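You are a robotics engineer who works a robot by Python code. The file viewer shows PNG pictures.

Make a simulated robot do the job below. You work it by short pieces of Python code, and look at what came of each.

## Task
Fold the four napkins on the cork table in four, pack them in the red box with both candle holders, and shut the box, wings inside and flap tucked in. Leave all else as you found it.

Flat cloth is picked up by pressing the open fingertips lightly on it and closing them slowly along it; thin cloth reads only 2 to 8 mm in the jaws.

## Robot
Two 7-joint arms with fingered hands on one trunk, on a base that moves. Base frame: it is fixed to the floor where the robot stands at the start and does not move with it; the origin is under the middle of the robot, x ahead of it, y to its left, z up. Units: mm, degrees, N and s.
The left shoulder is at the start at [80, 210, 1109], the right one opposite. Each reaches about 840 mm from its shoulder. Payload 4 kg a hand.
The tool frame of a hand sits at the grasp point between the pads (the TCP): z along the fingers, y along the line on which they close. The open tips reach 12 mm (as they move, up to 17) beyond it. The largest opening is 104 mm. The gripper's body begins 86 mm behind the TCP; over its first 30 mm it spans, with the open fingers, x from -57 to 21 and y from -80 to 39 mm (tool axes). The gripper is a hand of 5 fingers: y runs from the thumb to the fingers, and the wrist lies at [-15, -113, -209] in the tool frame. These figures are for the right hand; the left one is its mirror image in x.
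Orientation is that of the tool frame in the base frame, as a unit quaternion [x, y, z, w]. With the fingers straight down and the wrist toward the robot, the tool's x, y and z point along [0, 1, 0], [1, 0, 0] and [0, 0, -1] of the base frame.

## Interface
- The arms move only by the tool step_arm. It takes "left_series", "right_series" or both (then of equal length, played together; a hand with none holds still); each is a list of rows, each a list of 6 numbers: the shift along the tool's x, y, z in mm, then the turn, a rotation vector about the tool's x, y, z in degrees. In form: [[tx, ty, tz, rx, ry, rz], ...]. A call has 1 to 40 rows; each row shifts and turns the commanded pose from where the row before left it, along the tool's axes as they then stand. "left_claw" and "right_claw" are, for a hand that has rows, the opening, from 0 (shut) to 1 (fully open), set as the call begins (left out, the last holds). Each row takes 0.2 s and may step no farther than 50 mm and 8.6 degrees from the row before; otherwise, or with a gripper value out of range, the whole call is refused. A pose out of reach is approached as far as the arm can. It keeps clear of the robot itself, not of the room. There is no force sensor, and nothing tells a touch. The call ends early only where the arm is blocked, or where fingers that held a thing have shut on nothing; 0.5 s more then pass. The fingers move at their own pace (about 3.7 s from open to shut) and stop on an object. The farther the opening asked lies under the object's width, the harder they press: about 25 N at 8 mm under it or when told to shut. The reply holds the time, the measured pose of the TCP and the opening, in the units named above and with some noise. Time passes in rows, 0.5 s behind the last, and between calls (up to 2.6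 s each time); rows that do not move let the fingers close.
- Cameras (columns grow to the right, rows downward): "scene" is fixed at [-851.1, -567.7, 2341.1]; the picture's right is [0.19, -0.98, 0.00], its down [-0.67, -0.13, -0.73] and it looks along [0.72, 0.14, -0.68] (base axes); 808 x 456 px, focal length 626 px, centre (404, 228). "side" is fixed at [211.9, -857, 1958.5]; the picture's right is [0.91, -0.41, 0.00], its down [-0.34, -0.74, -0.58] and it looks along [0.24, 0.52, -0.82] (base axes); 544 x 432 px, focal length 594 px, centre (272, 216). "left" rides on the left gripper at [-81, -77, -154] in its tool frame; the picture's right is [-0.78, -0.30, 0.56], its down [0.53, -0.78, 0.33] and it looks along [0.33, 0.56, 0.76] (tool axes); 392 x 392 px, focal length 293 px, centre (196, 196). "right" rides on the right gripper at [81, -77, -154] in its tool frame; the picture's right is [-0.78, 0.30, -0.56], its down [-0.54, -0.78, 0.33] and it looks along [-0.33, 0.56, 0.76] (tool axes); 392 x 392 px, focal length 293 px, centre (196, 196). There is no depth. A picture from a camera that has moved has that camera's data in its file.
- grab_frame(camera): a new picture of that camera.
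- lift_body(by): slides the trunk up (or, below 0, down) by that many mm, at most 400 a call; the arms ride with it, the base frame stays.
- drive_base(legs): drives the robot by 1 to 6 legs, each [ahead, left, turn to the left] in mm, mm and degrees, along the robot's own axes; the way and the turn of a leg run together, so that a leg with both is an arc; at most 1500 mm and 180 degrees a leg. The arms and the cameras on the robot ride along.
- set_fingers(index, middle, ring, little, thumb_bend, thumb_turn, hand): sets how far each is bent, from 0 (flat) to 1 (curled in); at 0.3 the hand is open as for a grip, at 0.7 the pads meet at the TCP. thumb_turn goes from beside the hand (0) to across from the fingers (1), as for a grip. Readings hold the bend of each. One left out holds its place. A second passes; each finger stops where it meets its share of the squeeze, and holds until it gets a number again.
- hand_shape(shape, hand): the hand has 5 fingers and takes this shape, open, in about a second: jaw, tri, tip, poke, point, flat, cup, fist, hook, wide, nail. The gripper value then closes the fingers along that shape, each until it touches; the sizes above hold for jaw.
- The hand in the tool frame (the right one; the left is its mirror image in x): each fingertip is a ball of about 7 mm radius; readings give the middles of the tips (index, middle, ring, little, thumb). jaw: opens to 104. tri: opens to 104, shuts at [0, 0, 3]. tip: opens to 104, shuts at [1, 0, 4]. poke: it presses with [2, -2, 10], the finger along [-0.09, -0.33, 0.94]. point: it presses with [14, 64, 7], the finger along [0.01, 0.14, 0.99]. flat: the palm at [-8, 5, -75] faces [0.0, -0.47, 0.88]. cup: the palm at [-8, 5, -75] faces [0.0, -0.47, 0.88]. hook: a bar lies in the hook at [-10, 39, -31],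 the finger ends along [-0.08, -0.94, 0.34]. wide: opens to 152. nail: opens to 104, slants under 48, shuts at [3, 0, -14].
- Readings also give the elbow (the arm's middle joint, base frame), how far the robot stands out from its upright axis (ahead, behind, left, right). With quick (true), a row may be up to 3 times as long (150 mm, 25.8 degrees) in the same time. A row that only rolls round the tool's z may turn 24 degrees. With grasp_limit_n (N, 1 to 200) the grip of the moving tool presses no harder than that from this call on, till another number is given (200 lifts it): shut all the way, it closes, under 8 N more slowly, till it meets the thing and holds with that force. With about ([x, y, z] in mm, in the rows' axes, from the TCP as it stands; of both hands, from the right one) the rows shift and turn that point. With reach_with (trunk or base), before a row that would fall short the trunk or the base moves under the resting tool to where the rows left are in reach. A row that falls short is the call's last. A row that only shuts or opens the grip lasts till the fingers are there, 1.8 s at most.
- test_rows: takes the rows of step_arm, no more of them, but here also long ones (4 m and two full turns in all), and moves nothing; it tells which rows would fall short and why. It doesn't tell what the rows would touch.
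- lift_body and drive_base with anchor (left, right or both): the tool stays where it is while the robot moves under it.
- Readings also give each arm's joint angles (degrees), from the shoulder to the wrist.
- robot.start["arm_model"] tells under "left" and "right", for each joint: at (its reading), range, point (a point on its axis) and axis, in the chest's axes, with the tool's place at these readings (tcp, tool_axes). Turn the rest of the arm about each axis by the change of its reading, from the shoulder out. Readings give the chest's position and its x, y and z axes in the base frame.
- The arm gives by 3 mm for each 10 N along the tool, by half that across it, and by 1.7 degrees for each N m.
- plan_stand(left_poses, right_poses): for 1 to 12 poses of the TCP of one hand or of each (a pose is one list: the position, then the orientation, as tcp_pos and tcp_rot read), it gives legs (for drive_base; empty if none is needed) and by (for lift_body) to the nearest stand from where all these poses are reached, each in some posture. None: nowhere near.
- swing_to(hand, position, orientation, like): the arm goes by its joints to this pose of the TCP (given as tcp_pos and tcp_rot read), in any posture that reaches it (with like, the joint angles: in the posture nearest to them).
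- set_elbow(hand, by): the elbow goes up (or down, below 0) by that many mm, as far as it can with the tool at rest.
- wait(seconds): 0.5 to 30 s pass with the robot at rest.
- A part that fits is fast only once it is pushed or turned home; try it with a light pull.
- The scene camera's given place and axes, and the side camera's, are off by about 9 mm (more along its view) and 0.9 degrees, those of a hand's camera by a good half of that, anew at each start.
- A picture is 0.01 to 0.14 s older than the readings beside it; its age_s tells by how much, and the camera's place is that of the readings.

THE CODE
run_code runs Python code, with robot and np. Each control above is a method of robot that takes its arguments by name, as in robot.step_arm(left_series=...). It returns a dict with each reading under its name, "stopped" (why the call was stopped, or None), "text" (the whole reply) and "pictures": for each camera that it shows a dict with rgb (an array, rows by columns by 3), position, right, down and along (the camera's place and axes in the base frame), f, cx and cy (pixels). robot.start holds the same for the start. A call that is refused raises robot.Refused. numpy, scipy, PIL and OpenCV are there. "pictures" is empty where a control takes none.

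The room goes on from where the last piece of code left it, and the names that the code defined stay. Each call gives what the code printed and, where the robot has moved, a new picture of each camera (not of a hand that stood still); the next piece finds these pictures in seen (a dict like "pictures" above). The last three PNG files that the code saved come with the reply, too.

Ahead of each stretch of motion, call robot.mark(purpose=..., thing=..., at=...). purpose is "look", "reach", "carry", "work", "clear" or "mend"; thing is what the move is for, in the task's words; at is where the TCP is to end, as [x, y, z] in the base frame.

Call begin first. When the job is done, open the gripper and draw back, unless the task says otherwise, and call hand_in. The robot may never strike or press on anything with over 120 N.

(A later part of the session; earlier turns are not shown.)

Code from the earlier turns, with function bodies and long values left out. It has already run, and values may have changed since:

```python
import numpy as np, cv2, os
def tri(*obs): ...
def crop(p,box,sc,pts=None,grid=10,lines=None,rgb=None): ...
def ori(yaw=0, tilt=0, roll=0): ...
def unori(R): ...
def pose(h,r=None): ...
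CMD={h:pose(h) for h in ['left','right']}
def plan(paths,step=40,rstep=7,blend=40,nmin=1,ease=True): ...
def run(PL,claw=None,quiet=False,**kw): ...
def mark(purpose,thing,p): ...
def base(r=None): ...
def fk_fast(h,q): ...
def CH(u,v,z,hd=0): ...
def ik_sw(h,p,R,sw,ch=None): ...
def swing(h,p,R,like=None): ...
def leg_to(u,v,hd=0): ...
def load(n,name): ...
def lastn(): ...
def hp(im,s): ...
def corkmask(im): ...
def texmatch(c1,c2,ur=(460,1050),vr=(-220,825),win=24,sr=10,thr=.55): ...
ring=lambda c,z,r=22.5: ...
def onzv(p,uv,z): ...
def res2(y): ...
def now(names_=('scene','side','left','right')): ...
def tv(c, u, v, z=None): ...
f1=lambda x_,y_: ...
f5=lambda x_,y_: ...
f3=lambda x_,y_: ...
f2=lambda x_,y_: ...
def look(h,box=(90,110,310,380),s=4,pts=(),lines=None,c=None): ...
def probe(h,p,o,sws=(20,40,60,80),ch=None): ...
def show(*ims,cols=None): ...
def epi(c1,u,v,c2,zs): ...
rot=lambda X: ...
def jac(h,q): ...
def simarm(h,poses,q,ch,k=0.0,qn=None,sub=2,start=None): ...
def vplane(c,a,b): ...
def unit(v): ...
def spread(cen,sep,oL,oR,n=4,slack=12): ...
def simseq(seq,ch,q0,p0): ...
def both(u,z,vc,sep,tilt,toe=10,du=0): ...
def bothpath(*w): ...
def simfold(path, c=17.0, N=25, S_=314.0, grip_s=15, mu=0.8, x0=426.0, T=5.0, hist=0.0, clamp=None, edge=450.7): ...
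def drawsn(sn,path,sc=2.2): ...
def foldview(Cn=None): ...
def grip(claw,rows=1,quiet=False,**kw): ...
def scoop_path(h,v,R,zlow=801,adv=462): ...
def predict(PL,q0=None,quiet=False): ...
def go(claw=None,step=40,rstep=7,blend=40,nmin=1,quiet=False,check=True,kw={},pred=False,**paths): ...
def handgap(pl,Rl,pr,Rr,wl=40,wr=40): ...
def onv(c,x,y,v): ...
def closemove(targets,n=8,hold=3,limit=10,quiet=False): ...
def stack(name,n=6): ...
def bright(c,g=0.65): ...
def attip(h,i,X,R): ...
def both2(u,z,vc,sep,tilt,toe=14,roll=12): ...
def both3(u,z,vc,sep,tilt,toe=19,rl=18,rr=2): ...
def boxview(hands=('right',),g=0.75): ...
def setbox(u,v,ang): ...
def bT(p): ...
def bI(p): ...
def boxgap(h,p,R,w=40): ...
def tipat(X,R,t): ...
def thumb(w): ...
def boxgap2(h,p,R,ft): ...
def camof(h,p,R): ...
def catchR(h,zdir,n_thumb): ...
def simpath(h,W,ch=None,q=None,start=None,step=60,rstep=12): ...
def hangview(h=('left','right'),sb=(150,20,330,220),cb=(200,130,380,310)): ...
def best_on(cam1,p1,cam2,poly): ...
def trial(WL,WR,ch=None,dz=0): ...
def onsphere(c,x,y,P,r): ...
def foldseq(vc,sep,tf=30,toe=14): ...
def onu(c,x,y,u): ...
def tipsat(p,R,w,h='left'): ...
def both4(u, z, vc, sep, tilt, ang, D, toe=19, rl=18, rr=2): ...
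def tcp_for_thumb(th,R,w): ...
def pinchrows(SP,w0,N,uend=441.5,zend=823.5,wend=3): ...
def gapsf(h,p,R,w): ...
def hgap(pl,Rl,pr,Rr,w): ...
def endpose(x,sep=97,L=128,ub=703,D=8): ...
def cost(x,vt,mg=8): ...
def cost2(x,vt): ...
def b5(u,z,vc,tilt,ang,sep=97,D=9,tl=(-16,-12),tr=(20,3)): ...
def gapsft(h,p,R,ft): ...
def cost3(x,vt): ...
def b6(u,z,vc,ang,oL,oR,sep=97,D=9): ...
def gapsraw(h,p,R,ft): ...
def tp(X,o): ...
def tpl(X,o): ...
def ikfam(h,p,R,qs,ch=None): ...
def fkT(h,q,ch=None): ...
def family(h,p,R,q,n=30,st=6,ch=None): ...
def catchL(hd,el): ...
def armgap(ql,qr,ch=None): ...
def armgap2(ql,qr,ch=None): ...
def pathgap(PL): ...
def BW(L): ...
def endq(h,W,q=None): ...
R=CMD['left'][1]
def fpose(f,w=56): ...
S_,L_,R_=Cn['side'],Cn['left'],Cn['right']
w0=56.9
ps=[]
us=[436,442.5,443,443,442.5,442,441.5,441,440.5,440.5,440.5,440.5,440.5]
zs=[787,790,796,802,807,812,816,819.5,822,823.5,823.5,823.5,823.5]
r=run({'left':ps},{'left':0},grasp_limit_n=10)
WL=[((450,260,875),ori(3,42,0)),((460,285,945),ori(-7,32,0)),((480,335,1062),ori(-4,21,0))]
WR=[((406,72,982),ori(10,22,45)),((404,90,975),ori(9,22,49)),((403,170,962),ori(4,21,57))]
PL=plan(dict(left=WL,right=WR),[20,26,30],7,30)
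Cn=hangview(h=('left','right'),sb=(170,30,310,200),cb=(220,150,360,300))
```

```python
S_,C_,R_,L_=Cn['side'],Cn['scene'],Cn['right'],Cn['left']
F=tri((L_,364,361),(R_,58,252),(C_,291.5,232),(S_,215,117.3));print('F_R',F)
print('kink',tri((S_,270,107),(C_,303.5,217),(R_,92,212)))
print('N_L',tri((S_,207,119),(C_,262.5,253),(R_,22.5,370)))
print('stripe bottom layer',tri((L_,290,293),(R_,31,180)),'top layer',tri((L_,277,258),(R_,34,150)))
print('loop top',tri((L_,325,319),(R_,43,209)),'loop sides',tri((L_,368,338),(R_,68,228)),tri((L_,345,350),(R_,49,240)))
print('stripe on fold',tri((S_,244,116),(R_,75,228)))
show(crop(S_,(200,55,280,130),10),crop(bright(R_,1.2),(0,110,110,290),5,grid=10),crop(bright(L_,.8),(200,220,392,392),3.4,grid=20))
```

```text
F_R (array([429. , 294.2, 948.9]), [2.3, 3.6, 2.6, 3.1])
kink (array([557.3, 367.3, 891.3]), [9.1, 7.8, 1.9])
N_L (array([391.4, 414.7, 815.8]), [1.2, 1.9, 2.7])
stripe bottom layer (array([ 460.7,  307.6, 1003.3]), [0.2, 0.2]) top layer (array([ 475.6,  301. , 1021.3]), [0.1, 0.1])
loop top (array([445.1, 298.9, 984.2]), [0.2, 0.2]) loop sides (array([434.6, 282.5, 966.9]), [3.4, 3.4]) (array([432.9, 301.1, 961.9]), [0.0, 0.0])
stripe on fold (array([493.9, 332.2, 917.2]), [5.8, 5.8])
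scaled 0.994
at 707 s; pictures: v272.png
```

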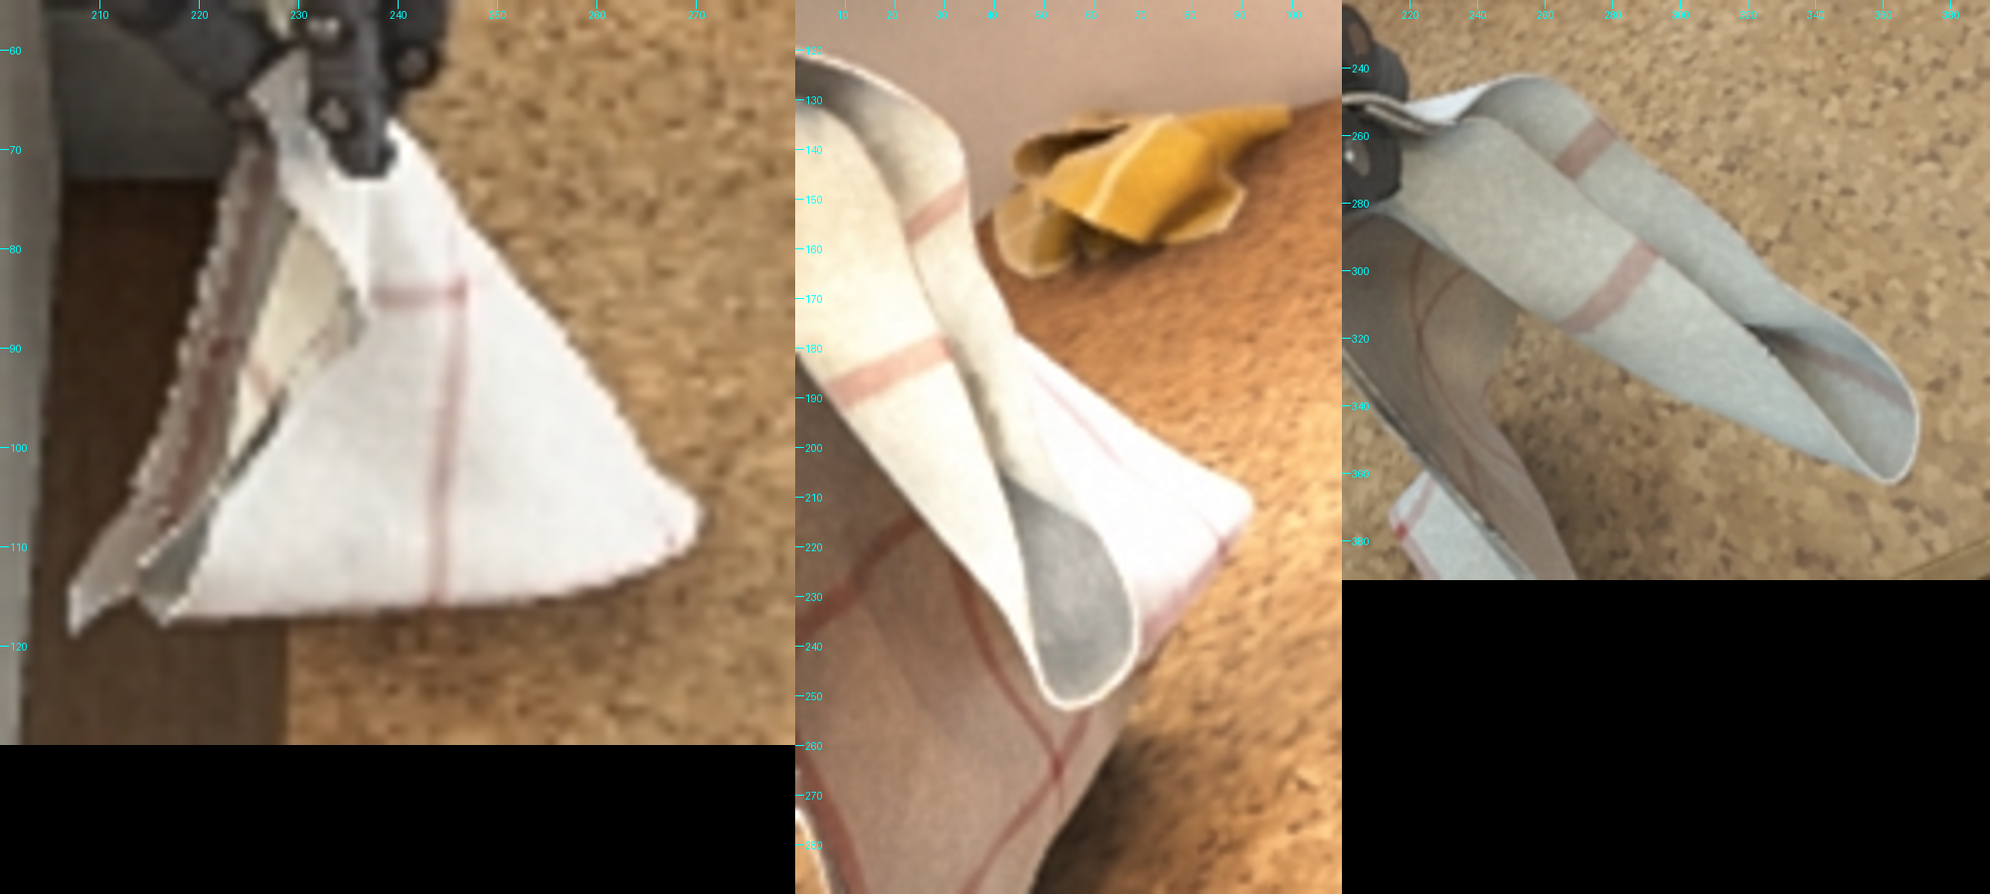

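```python
def catchRr(hd,el):
    a=np.radians(hd);zd=np.array([np.cos(a)*np.cos(np.radians(el)),np.sin(a)*np.cos(np.radians(el)),-np.sin(np.radians(el))]);return catchR('right',zd,[-np.sin(a),np.cos(a),0])
for hd,el in [(42,27),(50,27),(42,20)]:
    R=catchRr(hd,el);P=np.array([447.5,301,956.])-R.apply([0,0,3.5]);pre=P-np.array([.79,.5,-.35])*45
    W=dict(right=[((398,240,975),catchRr((hd+65)/2,el)),(pre,R),(P,R)],left=[CMD['left']]*3)
    PL=plan(W,25,7,20);print(hd,el,unori(R).round(0));pathgap(PL);print([int(hgap(a[0],a[1],b[0],b[1],38)) for a,b in zip(PL['left'],PL['right'])]);predict({'right':PL['right']})
```

```text
42 27 [-48.  -0.  63.]
[129, 110, 89, 69, 51, 40, 36, 36, 37] worst pair (9, 9)
[141, 122, 101, 81, 62, 51, 47, 48, 49]
 pred right q [-35  13   2 121 -31 -72  96] elb [ 58. 144. 816.] counter gap 664 table/box gap 320 margins [ 72  70 120  11 116  36  76] max j6 -70 min j2 4
50 27 [-40.   0.  63.]
[127, 106, 82, 60, 42, 33, 32, 32] worst pair (9, 9)
[140, 118, 93, 71, 54, 45, 43, 44]
 pred right q [-31  12   5 123 -17 -67  85] elb [ 53. 139. 815.] counter gap 669 table/box gap 325 margins [ 76  71 121  12 116  36  87] max j6 -67 min j2 5
42 20 [-48.  -0.  70.]
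[131, 118, 103, 89, 74, 60, 53, 51, 51] worst pair (9, 9)
[144, 130, 115, 101, 86, 72, 66, 64, 64]
 pred right q [-32   7  -1 121 -33 -61 104] elb [ 34. 125. 812.] counter gap 682 table/box gap 335 margins [ 75  63 120  12 115  36  68] max j6 -59 min j2 -3
at 707 s; pictures: none, as the robot has not moved
```

```python
R=catchRr(44,26);P=np.array([447,301,957.])-R.apply([0,0,3.5]);pre=P-np.array([.79,.5,-.35])*45
mark('reach','white napkin',P)
go(right=[((398,240,975),catchRr(55,26)),(pre,R),(P,R)],step=[28,22,13],blend=15,pred=True)
Cn={k:stack(k,3) for k in ('left','right')}
show(look('right',(110,150,290,330),5,c=bright(Cn['right'],1.2)),crop(bright(Cn['left'],.8),(200,200,392,392),4.5,grid=20))
```

```text
pred right q [-34  12   3 122 -28 -69  94] elb [ 53. 140. 815.] counter gap 668 table/box gap 325 margins [ 73  69 120  11 115  35  78] max j6 -69 min j2 3
t=710.1 stopped=None base [-63. 327.] hd 0.3 chest z 1112
  left [ 479.6  336.8 1060.5] [-4.3 21.1  0.2] w 0.0 err [-0.4  1.8 -1.5] elb [290. 565. 991.] q [   3   69  -44  103   13 -106   43]
  right [444.7 298.2 957.7] [-45.3   0.5  64. ] w 38.0 err [-0.1 -0.6 -0.8] elb [ 51. 136. 814.] q [-34  12   2 122 -28 -69  95]
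at 710 s; pictures: scene, right, side, v273.png
```

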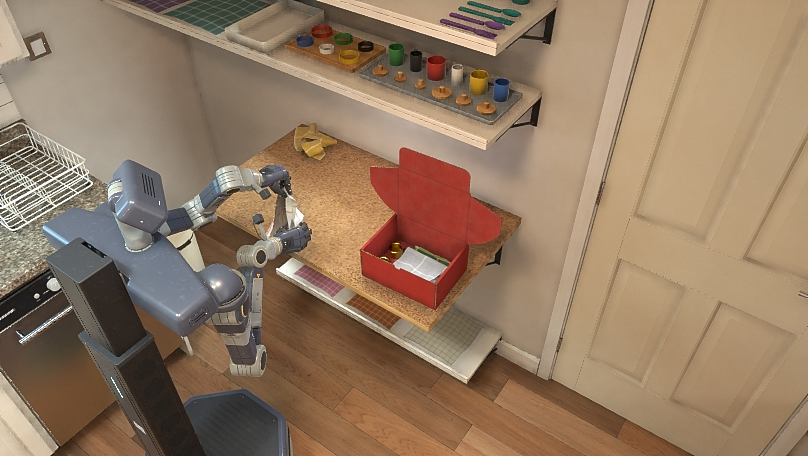

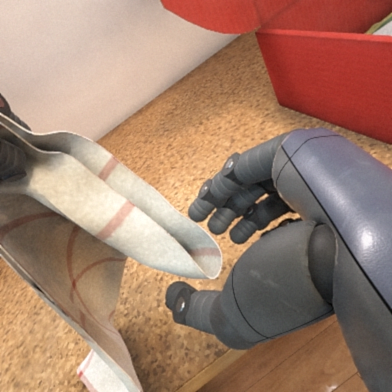

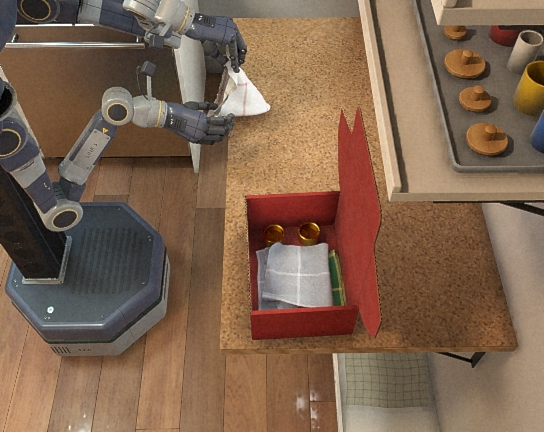

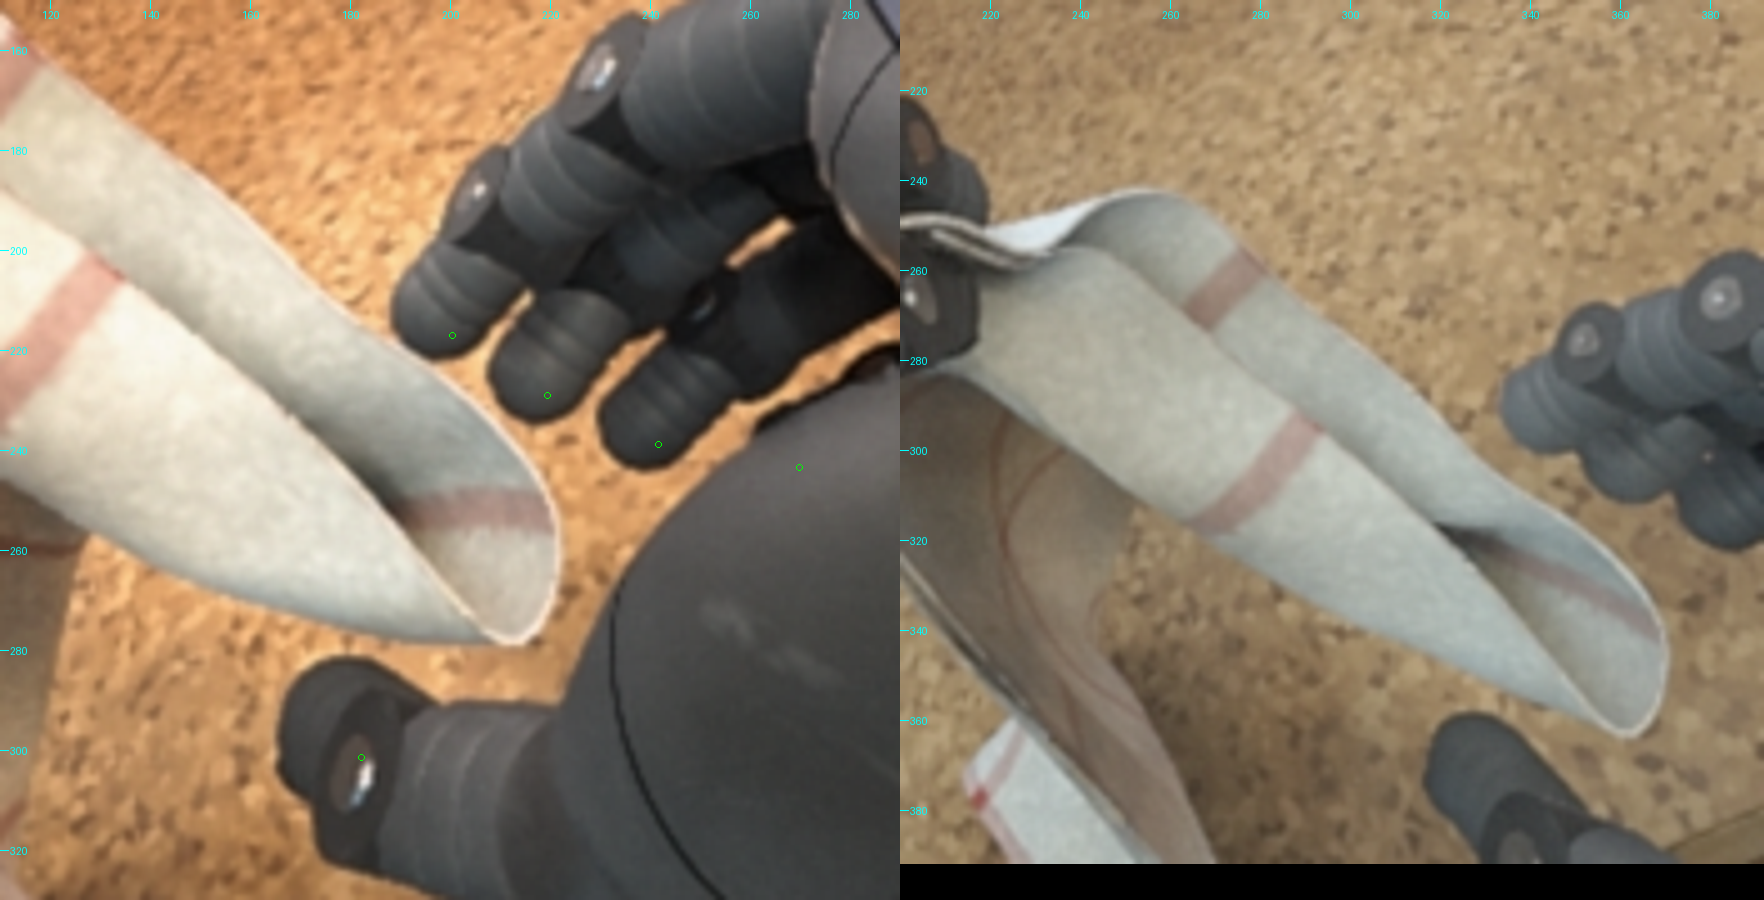

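```python
closemove({'right':(P+[0.5,0.5,2.5],R)},n=6,hold=3,limit=10)
Cn={k:stack(k,3) for k in ('left','right')}
show(look('right',(110,150,290,330),5,c=bright(Cn['right'],1.2)),crop(bright(Cn['left'],.8),(200,200,392,392),4.5,grid=20))
print(np.linalg.norm(pose('left')[0]+pose('left')[1].apply([0,0,3.5])-pose('right')[0]-pose('right')[1].apply([0,0,3.5])))
```

```text
t=713.9 stopped=None base [-63. 327.] hd 0.3 chest z 1112
  left [ 479.6  336.8 1060.5] [-4.3 21.1  0.2] w 0.0 err [-0.4  1.8 -1.5] elb [290. 565. 991.] q [   3   69  -44  103   13 -106   43]
  right [444.8 299.  960.3] [-45.3   0.5  64. ] w 0.0 err [-0.5 -0.4 -0.7] elb [ 54. 138. 815.] q [-34  12   2 122 -28 -69  94]
110.01361867343651
at 714 s; pictures: scene, right, side, v274.png
```

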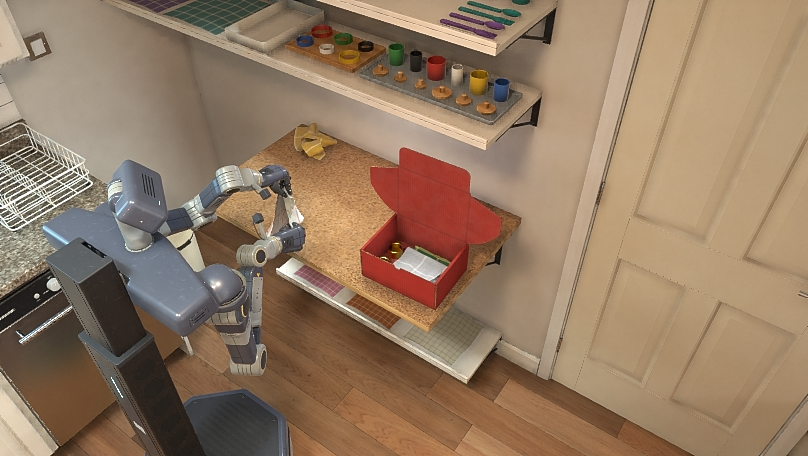

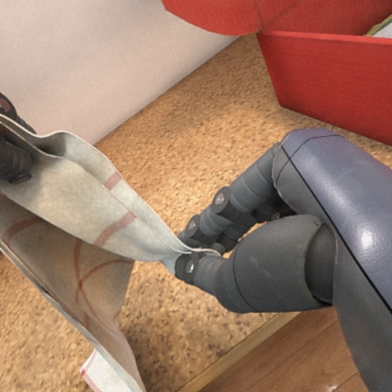

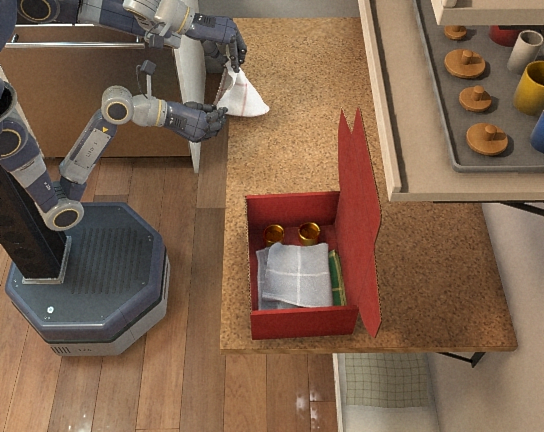

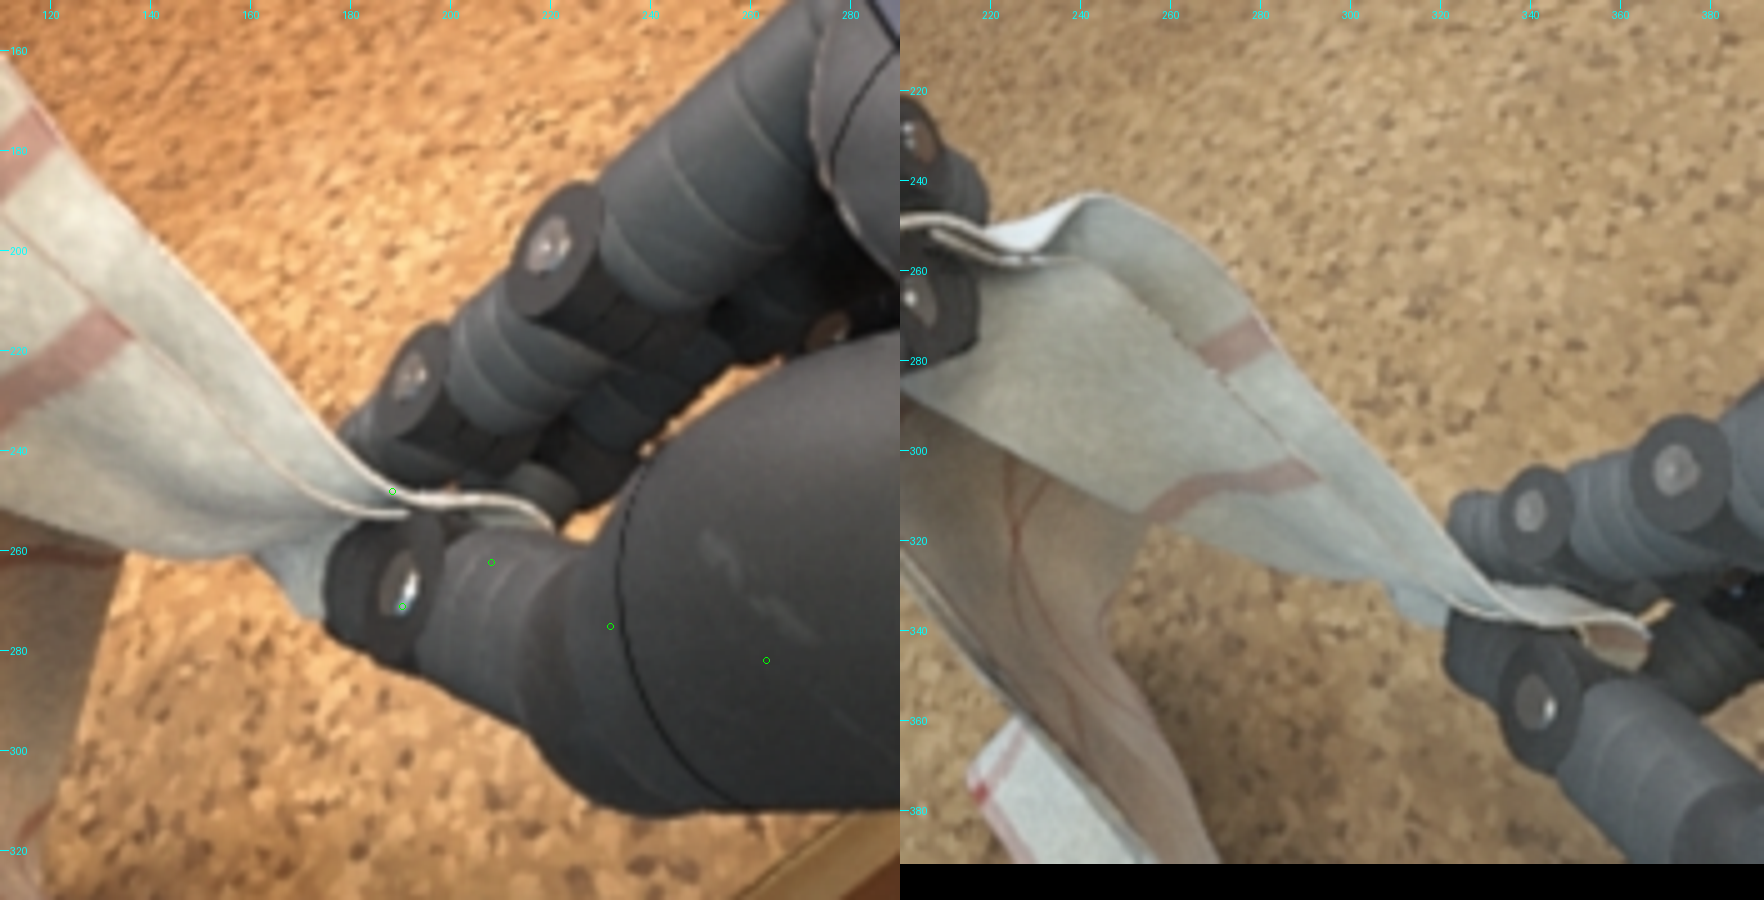

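```python
Wp=spread((378,335,1088),108,ori(-19,30,-18),ori(19,30,2),slack=5)
PL=plan(Wp,25,7,40);pathgap(PL);print([int(hgap(a[0],a[1],b[0],b[1],0)) for a,b in zip(PL['left'],PL['right'])]);print([int(np.linalg.norm(a[0]-b[0])) for a,b in zip(PL['left'],PL['right'])]);predict(PL);
```

```text
[31, 25, 20, 16, 14, 13, 13, 15, 18, 22, 27, 32, 35] worst pair (9, 9)
[43, 37, 32, 28, 25, 24, 25, 27, 30, 35, 40, 46, 48]
[111, 108, 107, 105, 104, 104, 104, 103, 103, 104, 105, 107, 108]
 pred left q [  17   55  -26  132   33 -104   40] elb [239. 611. 923.] counter gap 197 table/box gap 156 margins [ 90  55 104  15 131   9 128] max j6 -104 min j2 55
 pred right q [ -18   53   -6  130    0 -115    8] elb [234. 185. 914.] counter gap 623 table/box gap 164 margins [ 74  71 141  14 137   0  82] max j6 -70 min j2 13
at 714 s; pictures: none, as the robot has not moved
```

```python
Wp=spread((382,335,1086),108,ori(-21,33,-18),ori(20,34,2),slack=5)
mark('work','white napkin',(382,389,1086))
go(**Wp,step=25,pred=True)
robot.wait(seconds=1.0)
Cn=hangview(h=('left','right'),sb=(150,30,290,220),cb=(210,160,350,320))
```

```text
pred left q [ 19  51 -27 133  33 -99  38] elb [225. 617. 909.] counter gap 191 table/box gap 156 margins [ 88  55 104  14 131   9 128] max j6 -99 min j2 51
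 pred right q [ -18   48   -6  133    0 -109    7] elb [218. 178. 896.] counter gap 630 table/box gap 172 margins [ 74  76 141  13 137   6  82] max j6 -70 min j2 13
t=717.0 stopped=None base [-63. 327.] hd 0.3 chest z 1112
  left [ 381.2  389.8 1084.6] [-21.   32.8 -18. ] w 0.0 err [-0.8  0.8 -1.4] elb [223. 617. 909.] q [ 20  51 -27 133  34 -99  38]
  right [ 380.8  281.7 1084.3] [20.2 33.9  1.7] w 0.0 err [-1.2  0.7 -1.7] elb [216. 181. 896.] q [ -19   48   -5  133   -1 -110    6]
at 718 s; pictures: scene, right, left, side, v275.png
```

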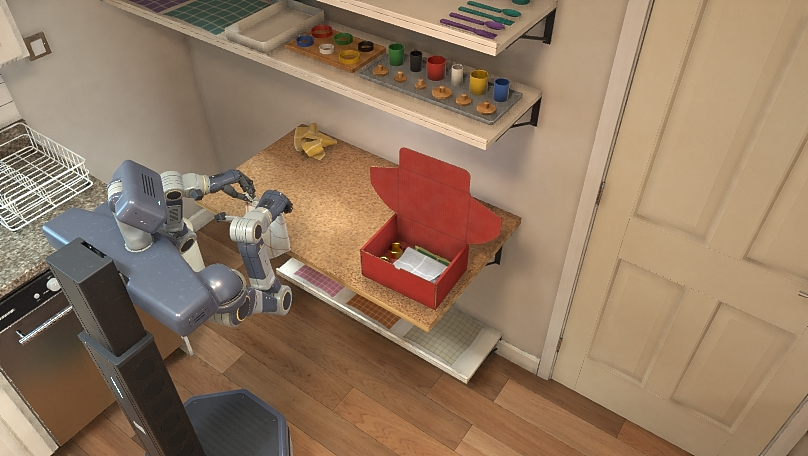

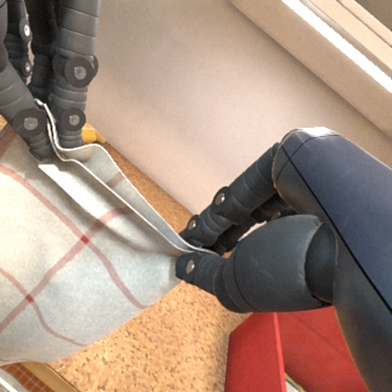

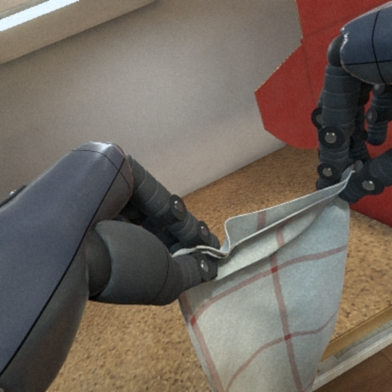

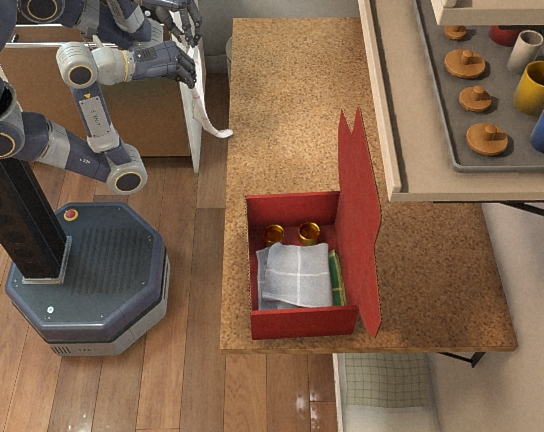

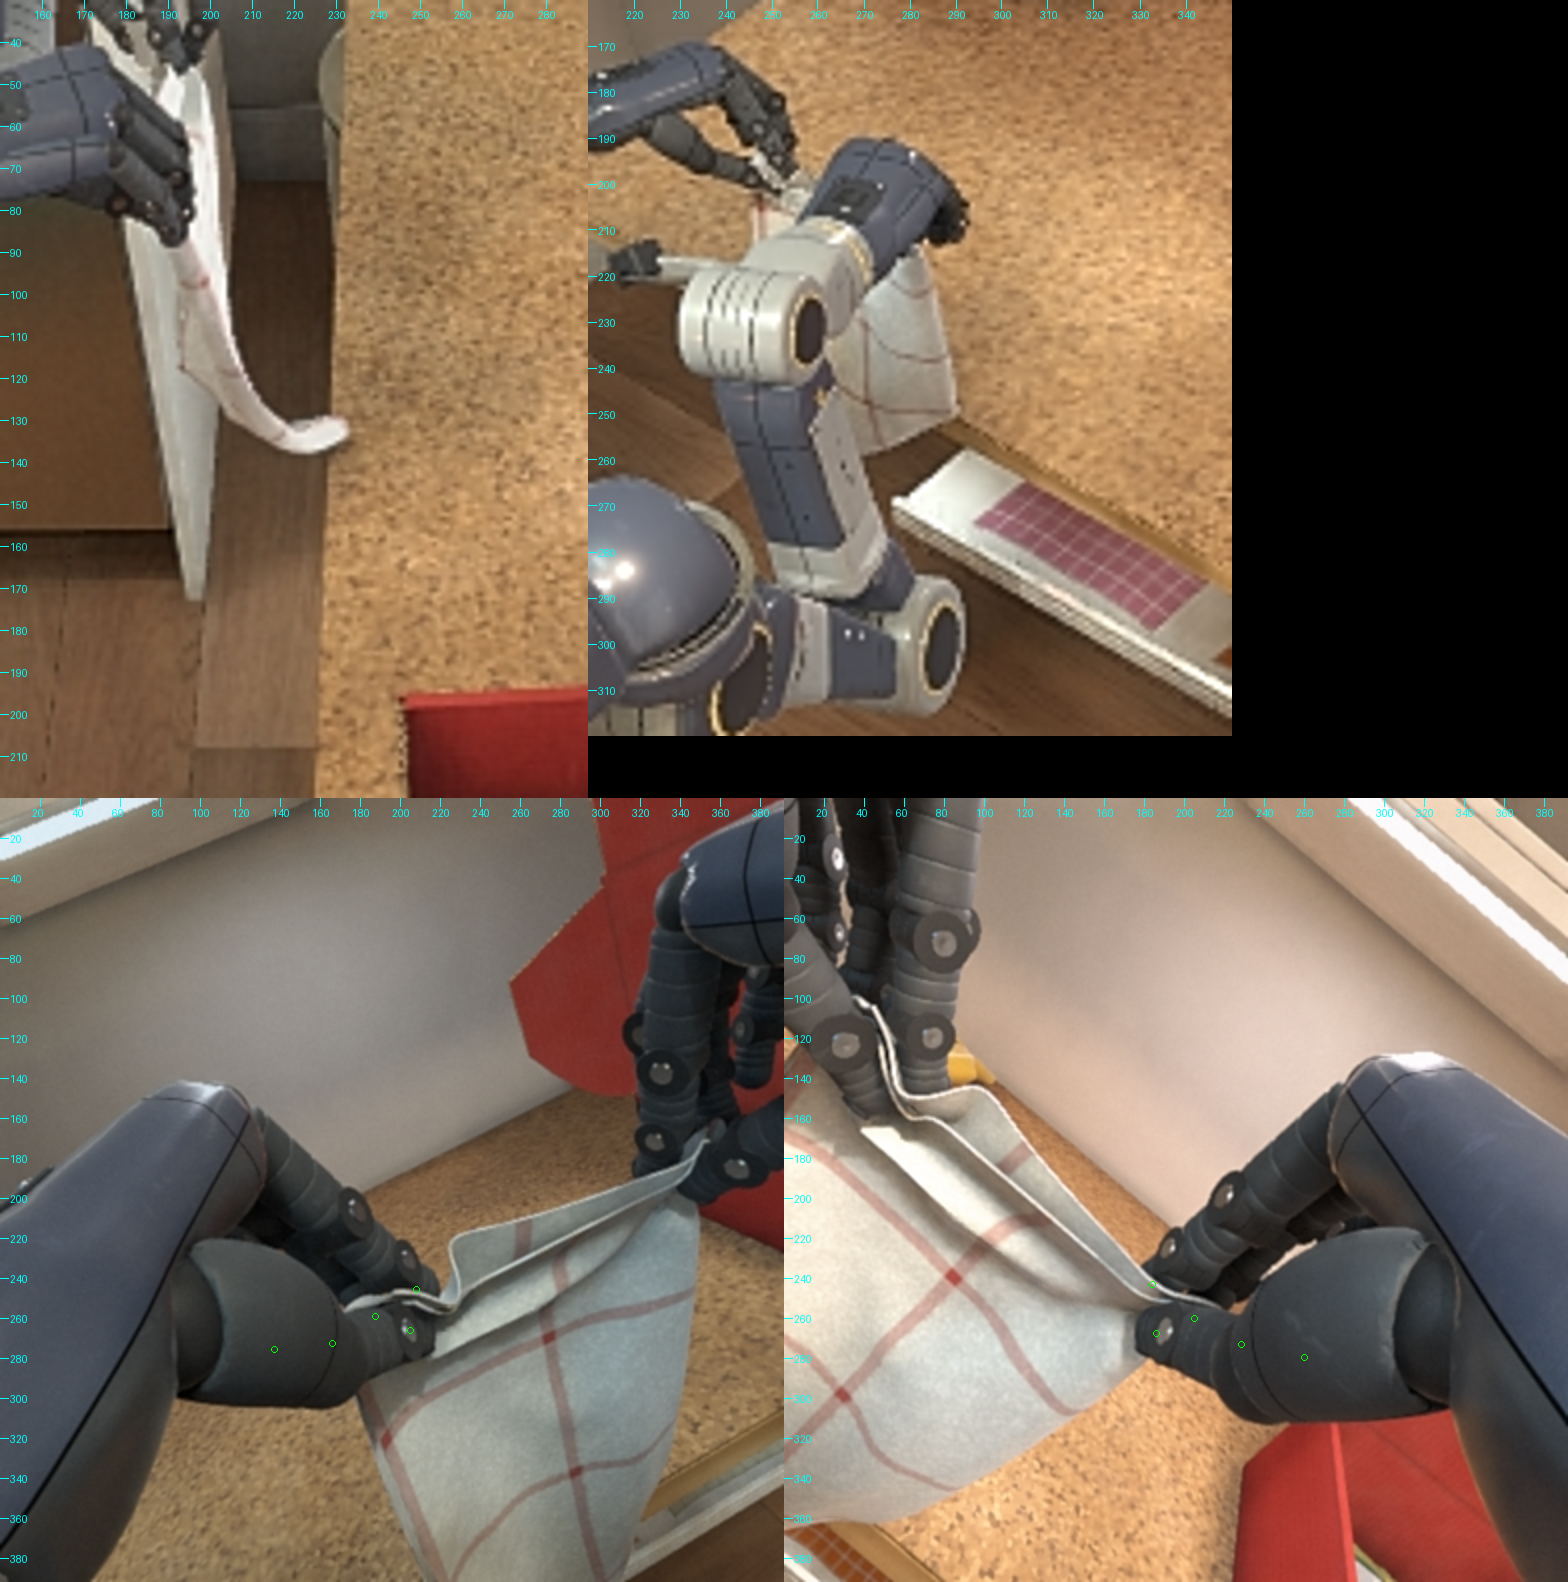

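```python
S_,C_,R_,L_=Cn['side'],Cn['scene'],Cn['right'],Cn['left']
print('F_L',tri((S_,232.5,132),(C_,291,250)))
print('x1',tri((L_,274,270),(R_,85,239.5)),'x2',tri((L_,288,337),(R_,29.5,298.5)))
print('dot',onu(L_,193,321,385), 'fold1',tri((L_,348,246),(R_,147,308)))
print('x3',onu(C_,271.3,248.5,410))
show(crop(C_,(245,200,310,275),11),crop(S_,(180,70,250,150),10))
```

```text
F_L (array([460.5, 351.2, 819.3]), [9.1, 9.1])
x1 (array([ 391.7,  342.5, 1030.9]), [0.7, 0.7]) x2 (array([390.3, 350.6, 956.2]), [0.5, 0.5])
dot [ 385.   414.2 1031.3] fold1 (array([ 387.4,  280. , 1021.8]), [2.2, 2.2])
x3 [410.  384.9 837.5]
at 718 s; pictures: v276.png
```

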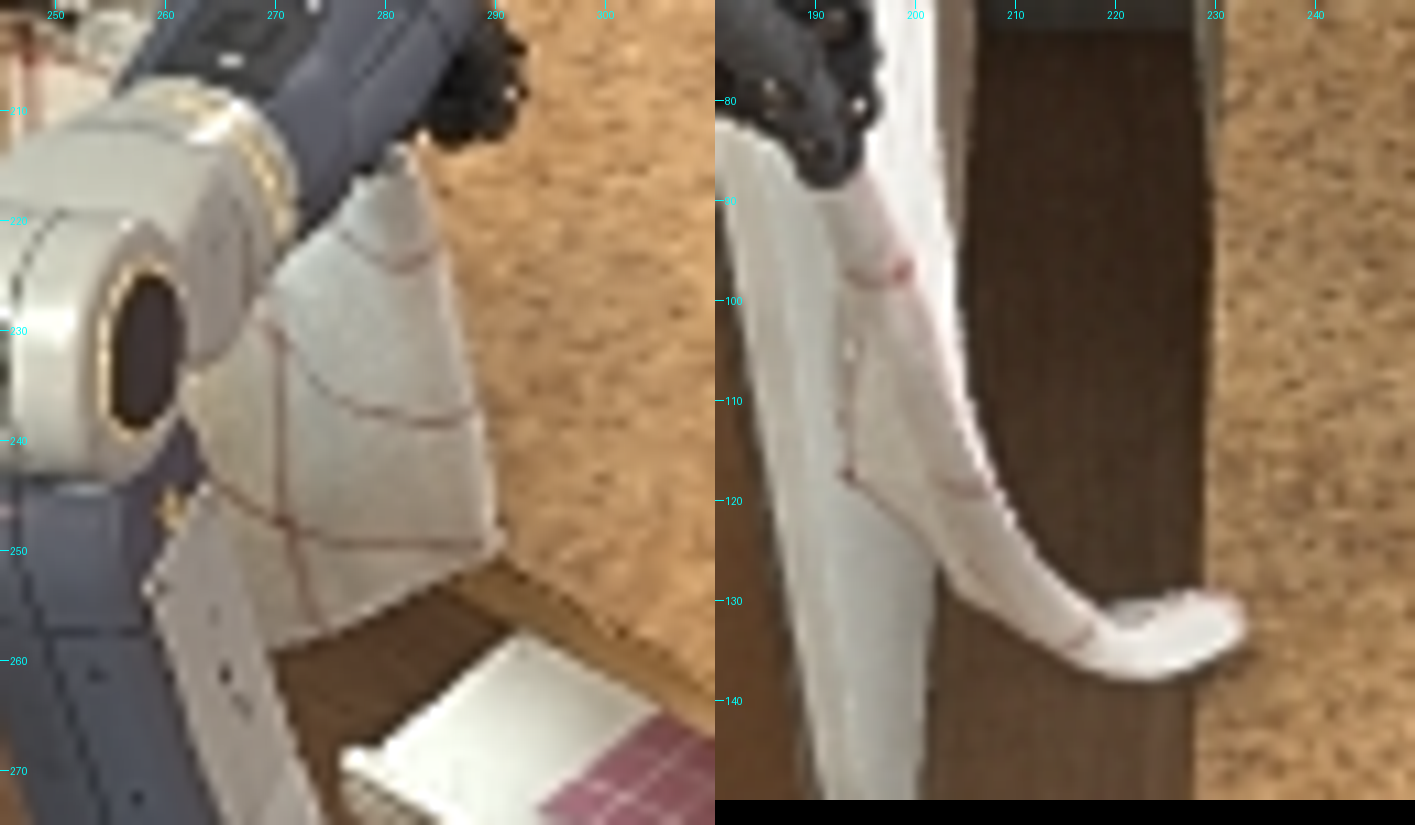

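```python
def B4(L):
    a=[both4(*x) for x in L];return dict(left=[x[0] for x in a],right=[x[1] for x in a])
go(**B4([(368,1116,335,108,42,0,0,21)]),step=20,pred=True)
robot.wait(seconds=1.0)
Cn=hangview(h=('left','right'),sb=(150,10,290,200),cb=(200,150,340,310))
```

```text
pred left q [ 18  52 -28 139  27 -97  41] elb [230. 615. 913.] counter gap 191 table/box gap 167 margins [ 88  72 119   8 132  17 131] max j6 -97 min j2 51
 pred right q [ -19   49   -5  137   -1 -107    6] elb [220. 184. 899.] counter gap 624 table/box gap 172 margins [ 88  75 142  10 163   6 166] max j6 -107 min j2 48
t=719.1 stopped=None base [-63. 327.] hd 0.3 chest z 1112
  left [ 367.2  390.8 1114.8] [-21.1  41.8 -18. ] w 0.0 err [-0.8  1.8 -1.2] elb [227. 613. 912.] q [ 18  52 -27 139  28 -98  41]
  right [ 367.4  281.7 1114.9] [21.2 42.   1.6] w 0.0 err [-0.6  0.7 -1.1] elb [220. 184. 899.] q [ -20   49   -6  138   -1 -107    6]
at 720 s; pictures: scene, right, left, side, v277.png
```

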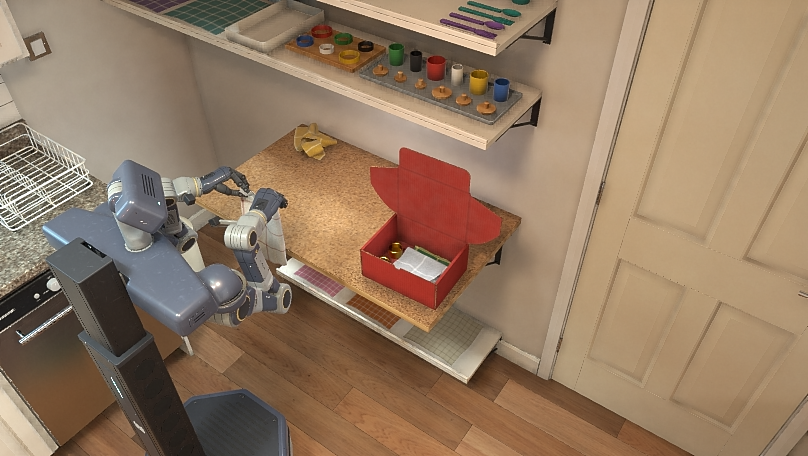

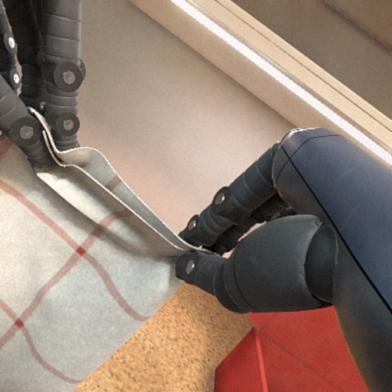

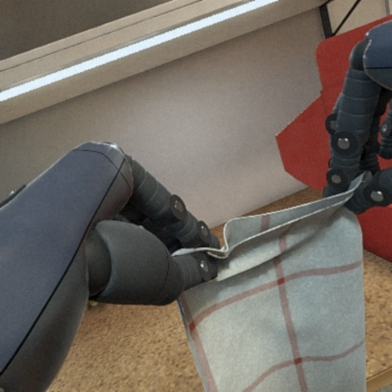

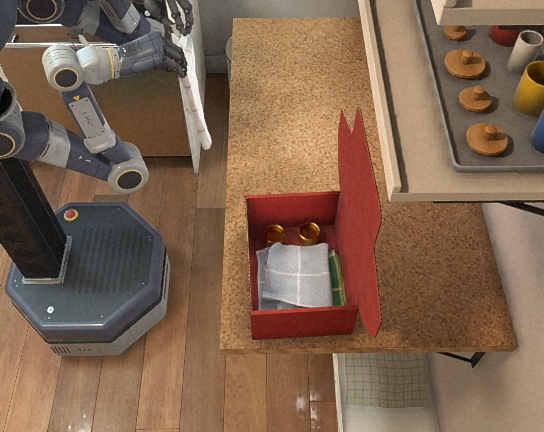

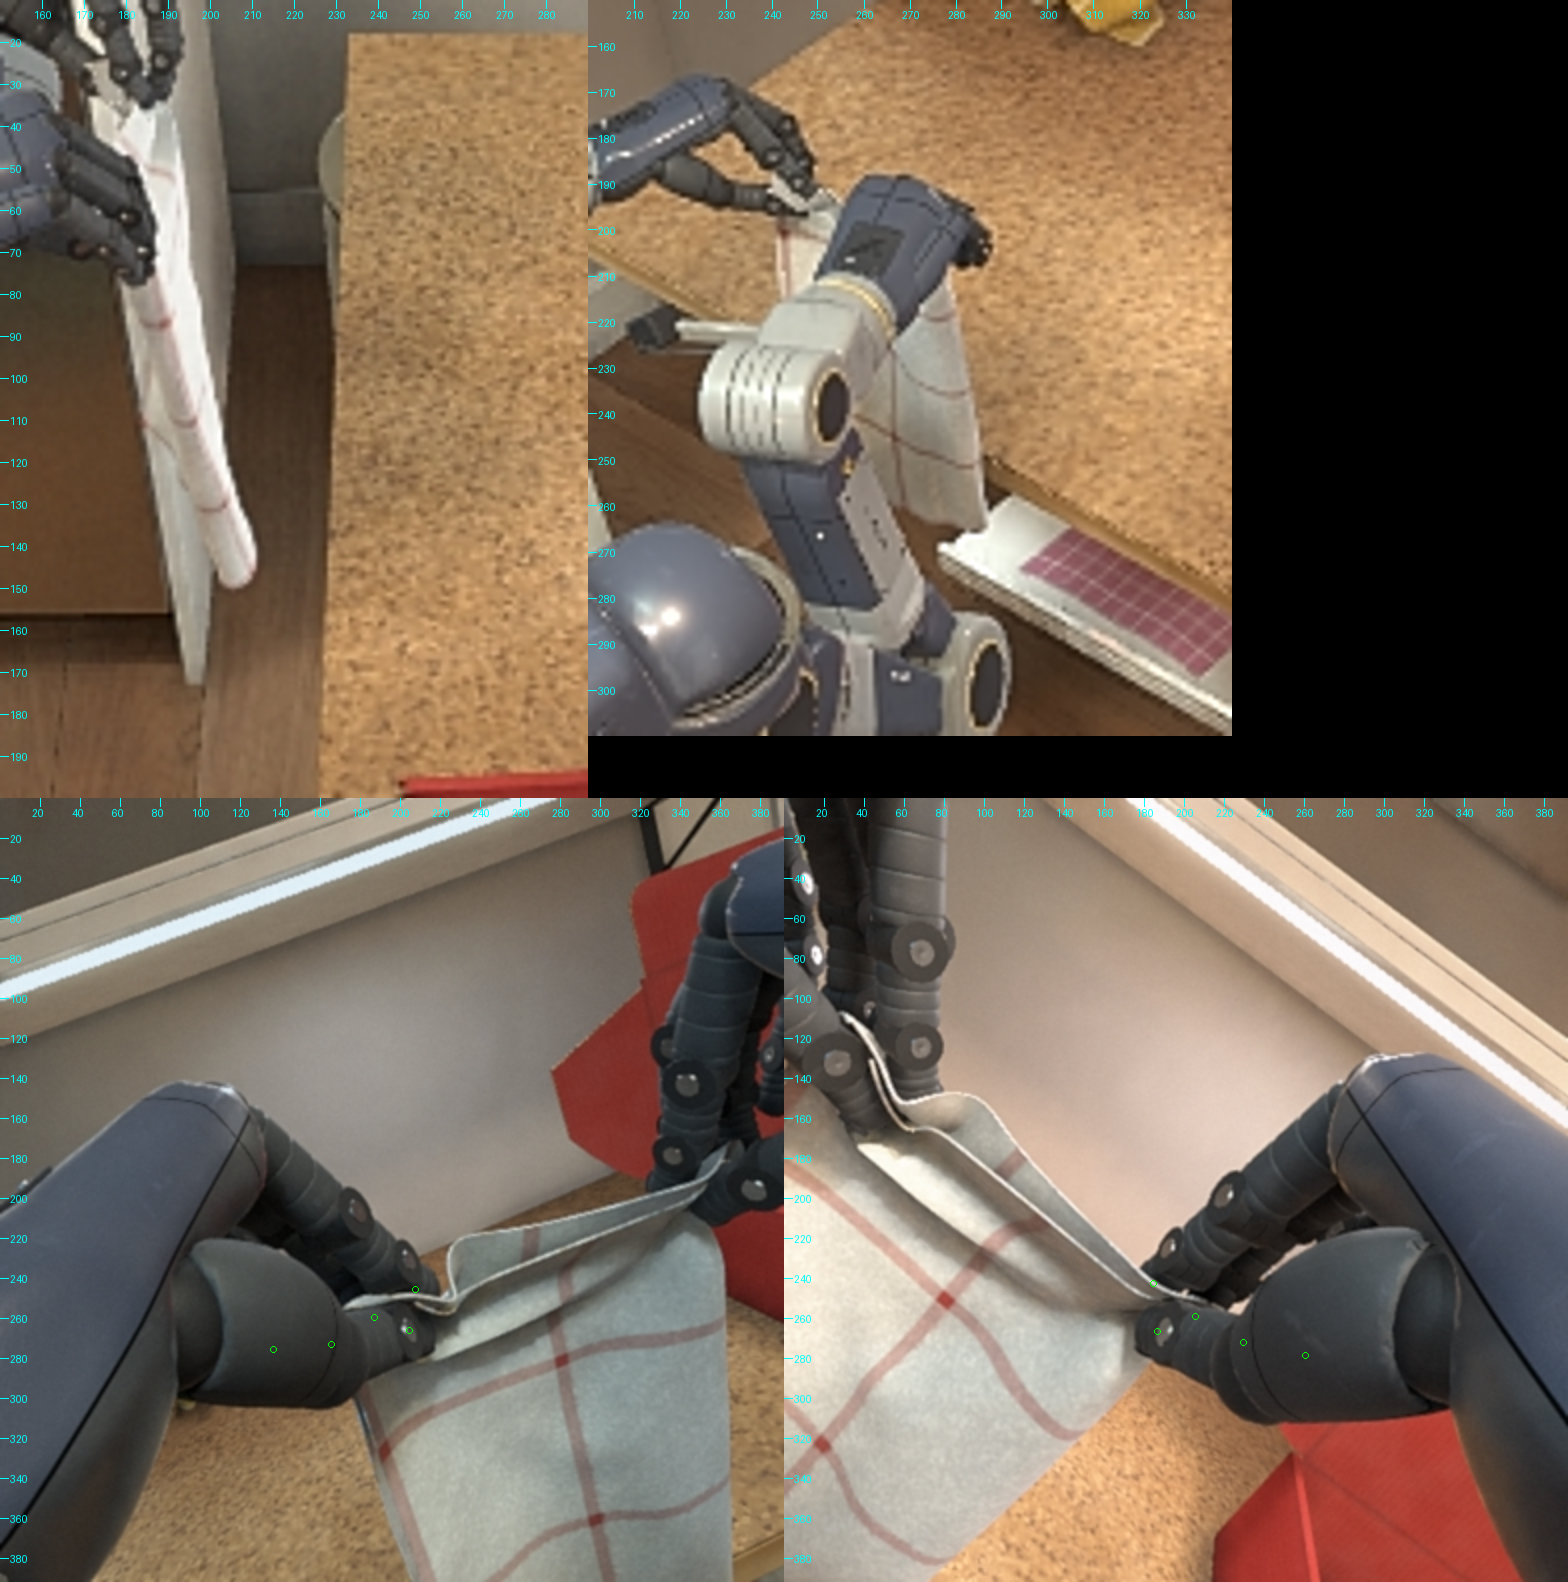

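```python
S_,C_,R_,L_=Cn['side'],Cn['scene'],Cn['right'],Cn['left']
x1=tri((L_,281,281),(R_,80.5,250.5));x2=tri((L_,298,360.5),(R_,19.5,323));print(x1,x2)
d=x2[0]-x1[0];print('skew deg',np.degrees(np.arctan2(d[1],-d[2])))
print('x3',onu(C_,266.5,245.5,375),'end of stripe',onu(C_,268,261,378),'F_L',tri((C_,285.5,265.5),(S_,206,149.5)))
print('dot',onu(L_,192,326,368),'fold1',tri((L_,361,264),(R_,146,318)),'fold2',tri((L_,364,342),(R_,80,381)))
```

```text
(array([ 376.9,  341.7, 1062. ]), [0.5, 0.5]) (array([376.6, 348.5, 985.7]), [0.6, 0.6])
skew deg 5.092852759252883
x3 [375.  361.1 893.6] end of stripe [378.  375.  809.7] F_L (array([394.9, 310.1, 812.6]), [0.2, 0.2])
dot [ 368.   413.5 1065.2] fold1 (array([ 372. ,  280.5, 1052.9]), [2.8, 2.8]) fold2 (array([379.2, 288.6, 972.3]), [2.8, 2.8])
at 720 s; pictures: none, as the robot has not moved
```

```python
D=11
Wp=B4([(378,1062,330,108,36,0,D,20),(412,998,325,108,32,0,D),(535,912,325,108,29,-50,D),(696,868,325,108,28,-65,D)])
PL=plan(Wp,28,7,50);pathgap(PL);print([int(hgap(a[0],a[1],b[0],b[1],0)) for a,b in zip(PL['left'],PL['right'])])
mark('work','white napkin',(691,379,866))
go(**Wp,step=[22,26,28,26],blend=50,pred=True)
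robot.wait(seconds=0.5)
Cn=now();S_,C_=Cn['side'],Cn['scene']
show(crop(S_,(205,70,345,200),6),crop(C_,(245,170,365,290),6.4))
```

```text
[46, 43, 40, 37, 35, 34, 33, 33, 33, 33, 33, 33, 33, 33, 33, 33, 33, 33] worst pair (9, 9)
[60, 57, 54, 51, 49, 47, 47, 47, 47, 46, 46, 46, 46, 46, 46, 46, 46, 46]
 pred left q [ 11  54 -37  52  45 -34   2] elb [244. 593. 922.] counter gap 195 table/box gap 158 margins [ 83  70 108   9 119  18 132] max j6 -34 min j2 27
 pred right q [ -8  51  -1  53  17 -41 -15] elb [237. 146. 908.] counter gap 626 table/box gap 141 margins [ 88  73 142  10 147   9 157] max j6 -41 min j2 25
t=725.1 stopped=None base [-63. 327.] hd 0.3 chest z 1112
  left [690.1 379.8 863.5] [-18.9  27.7 -18.2] w 0.0 err [-0.9  0.8 -2.2] elb [242. 593. 920.] q [ 12  53 -37  54  45 -35   3]
  right [700.2 273.  871.4] [19.4 27.9  1.7] w 0.0 err [-0.8  2.   1.1] elb [235. 144. 906.] q [ -8  51  -1  55  16 -42 -14]
at 726 s; pictures: scene, right, left, side, v278.png
```

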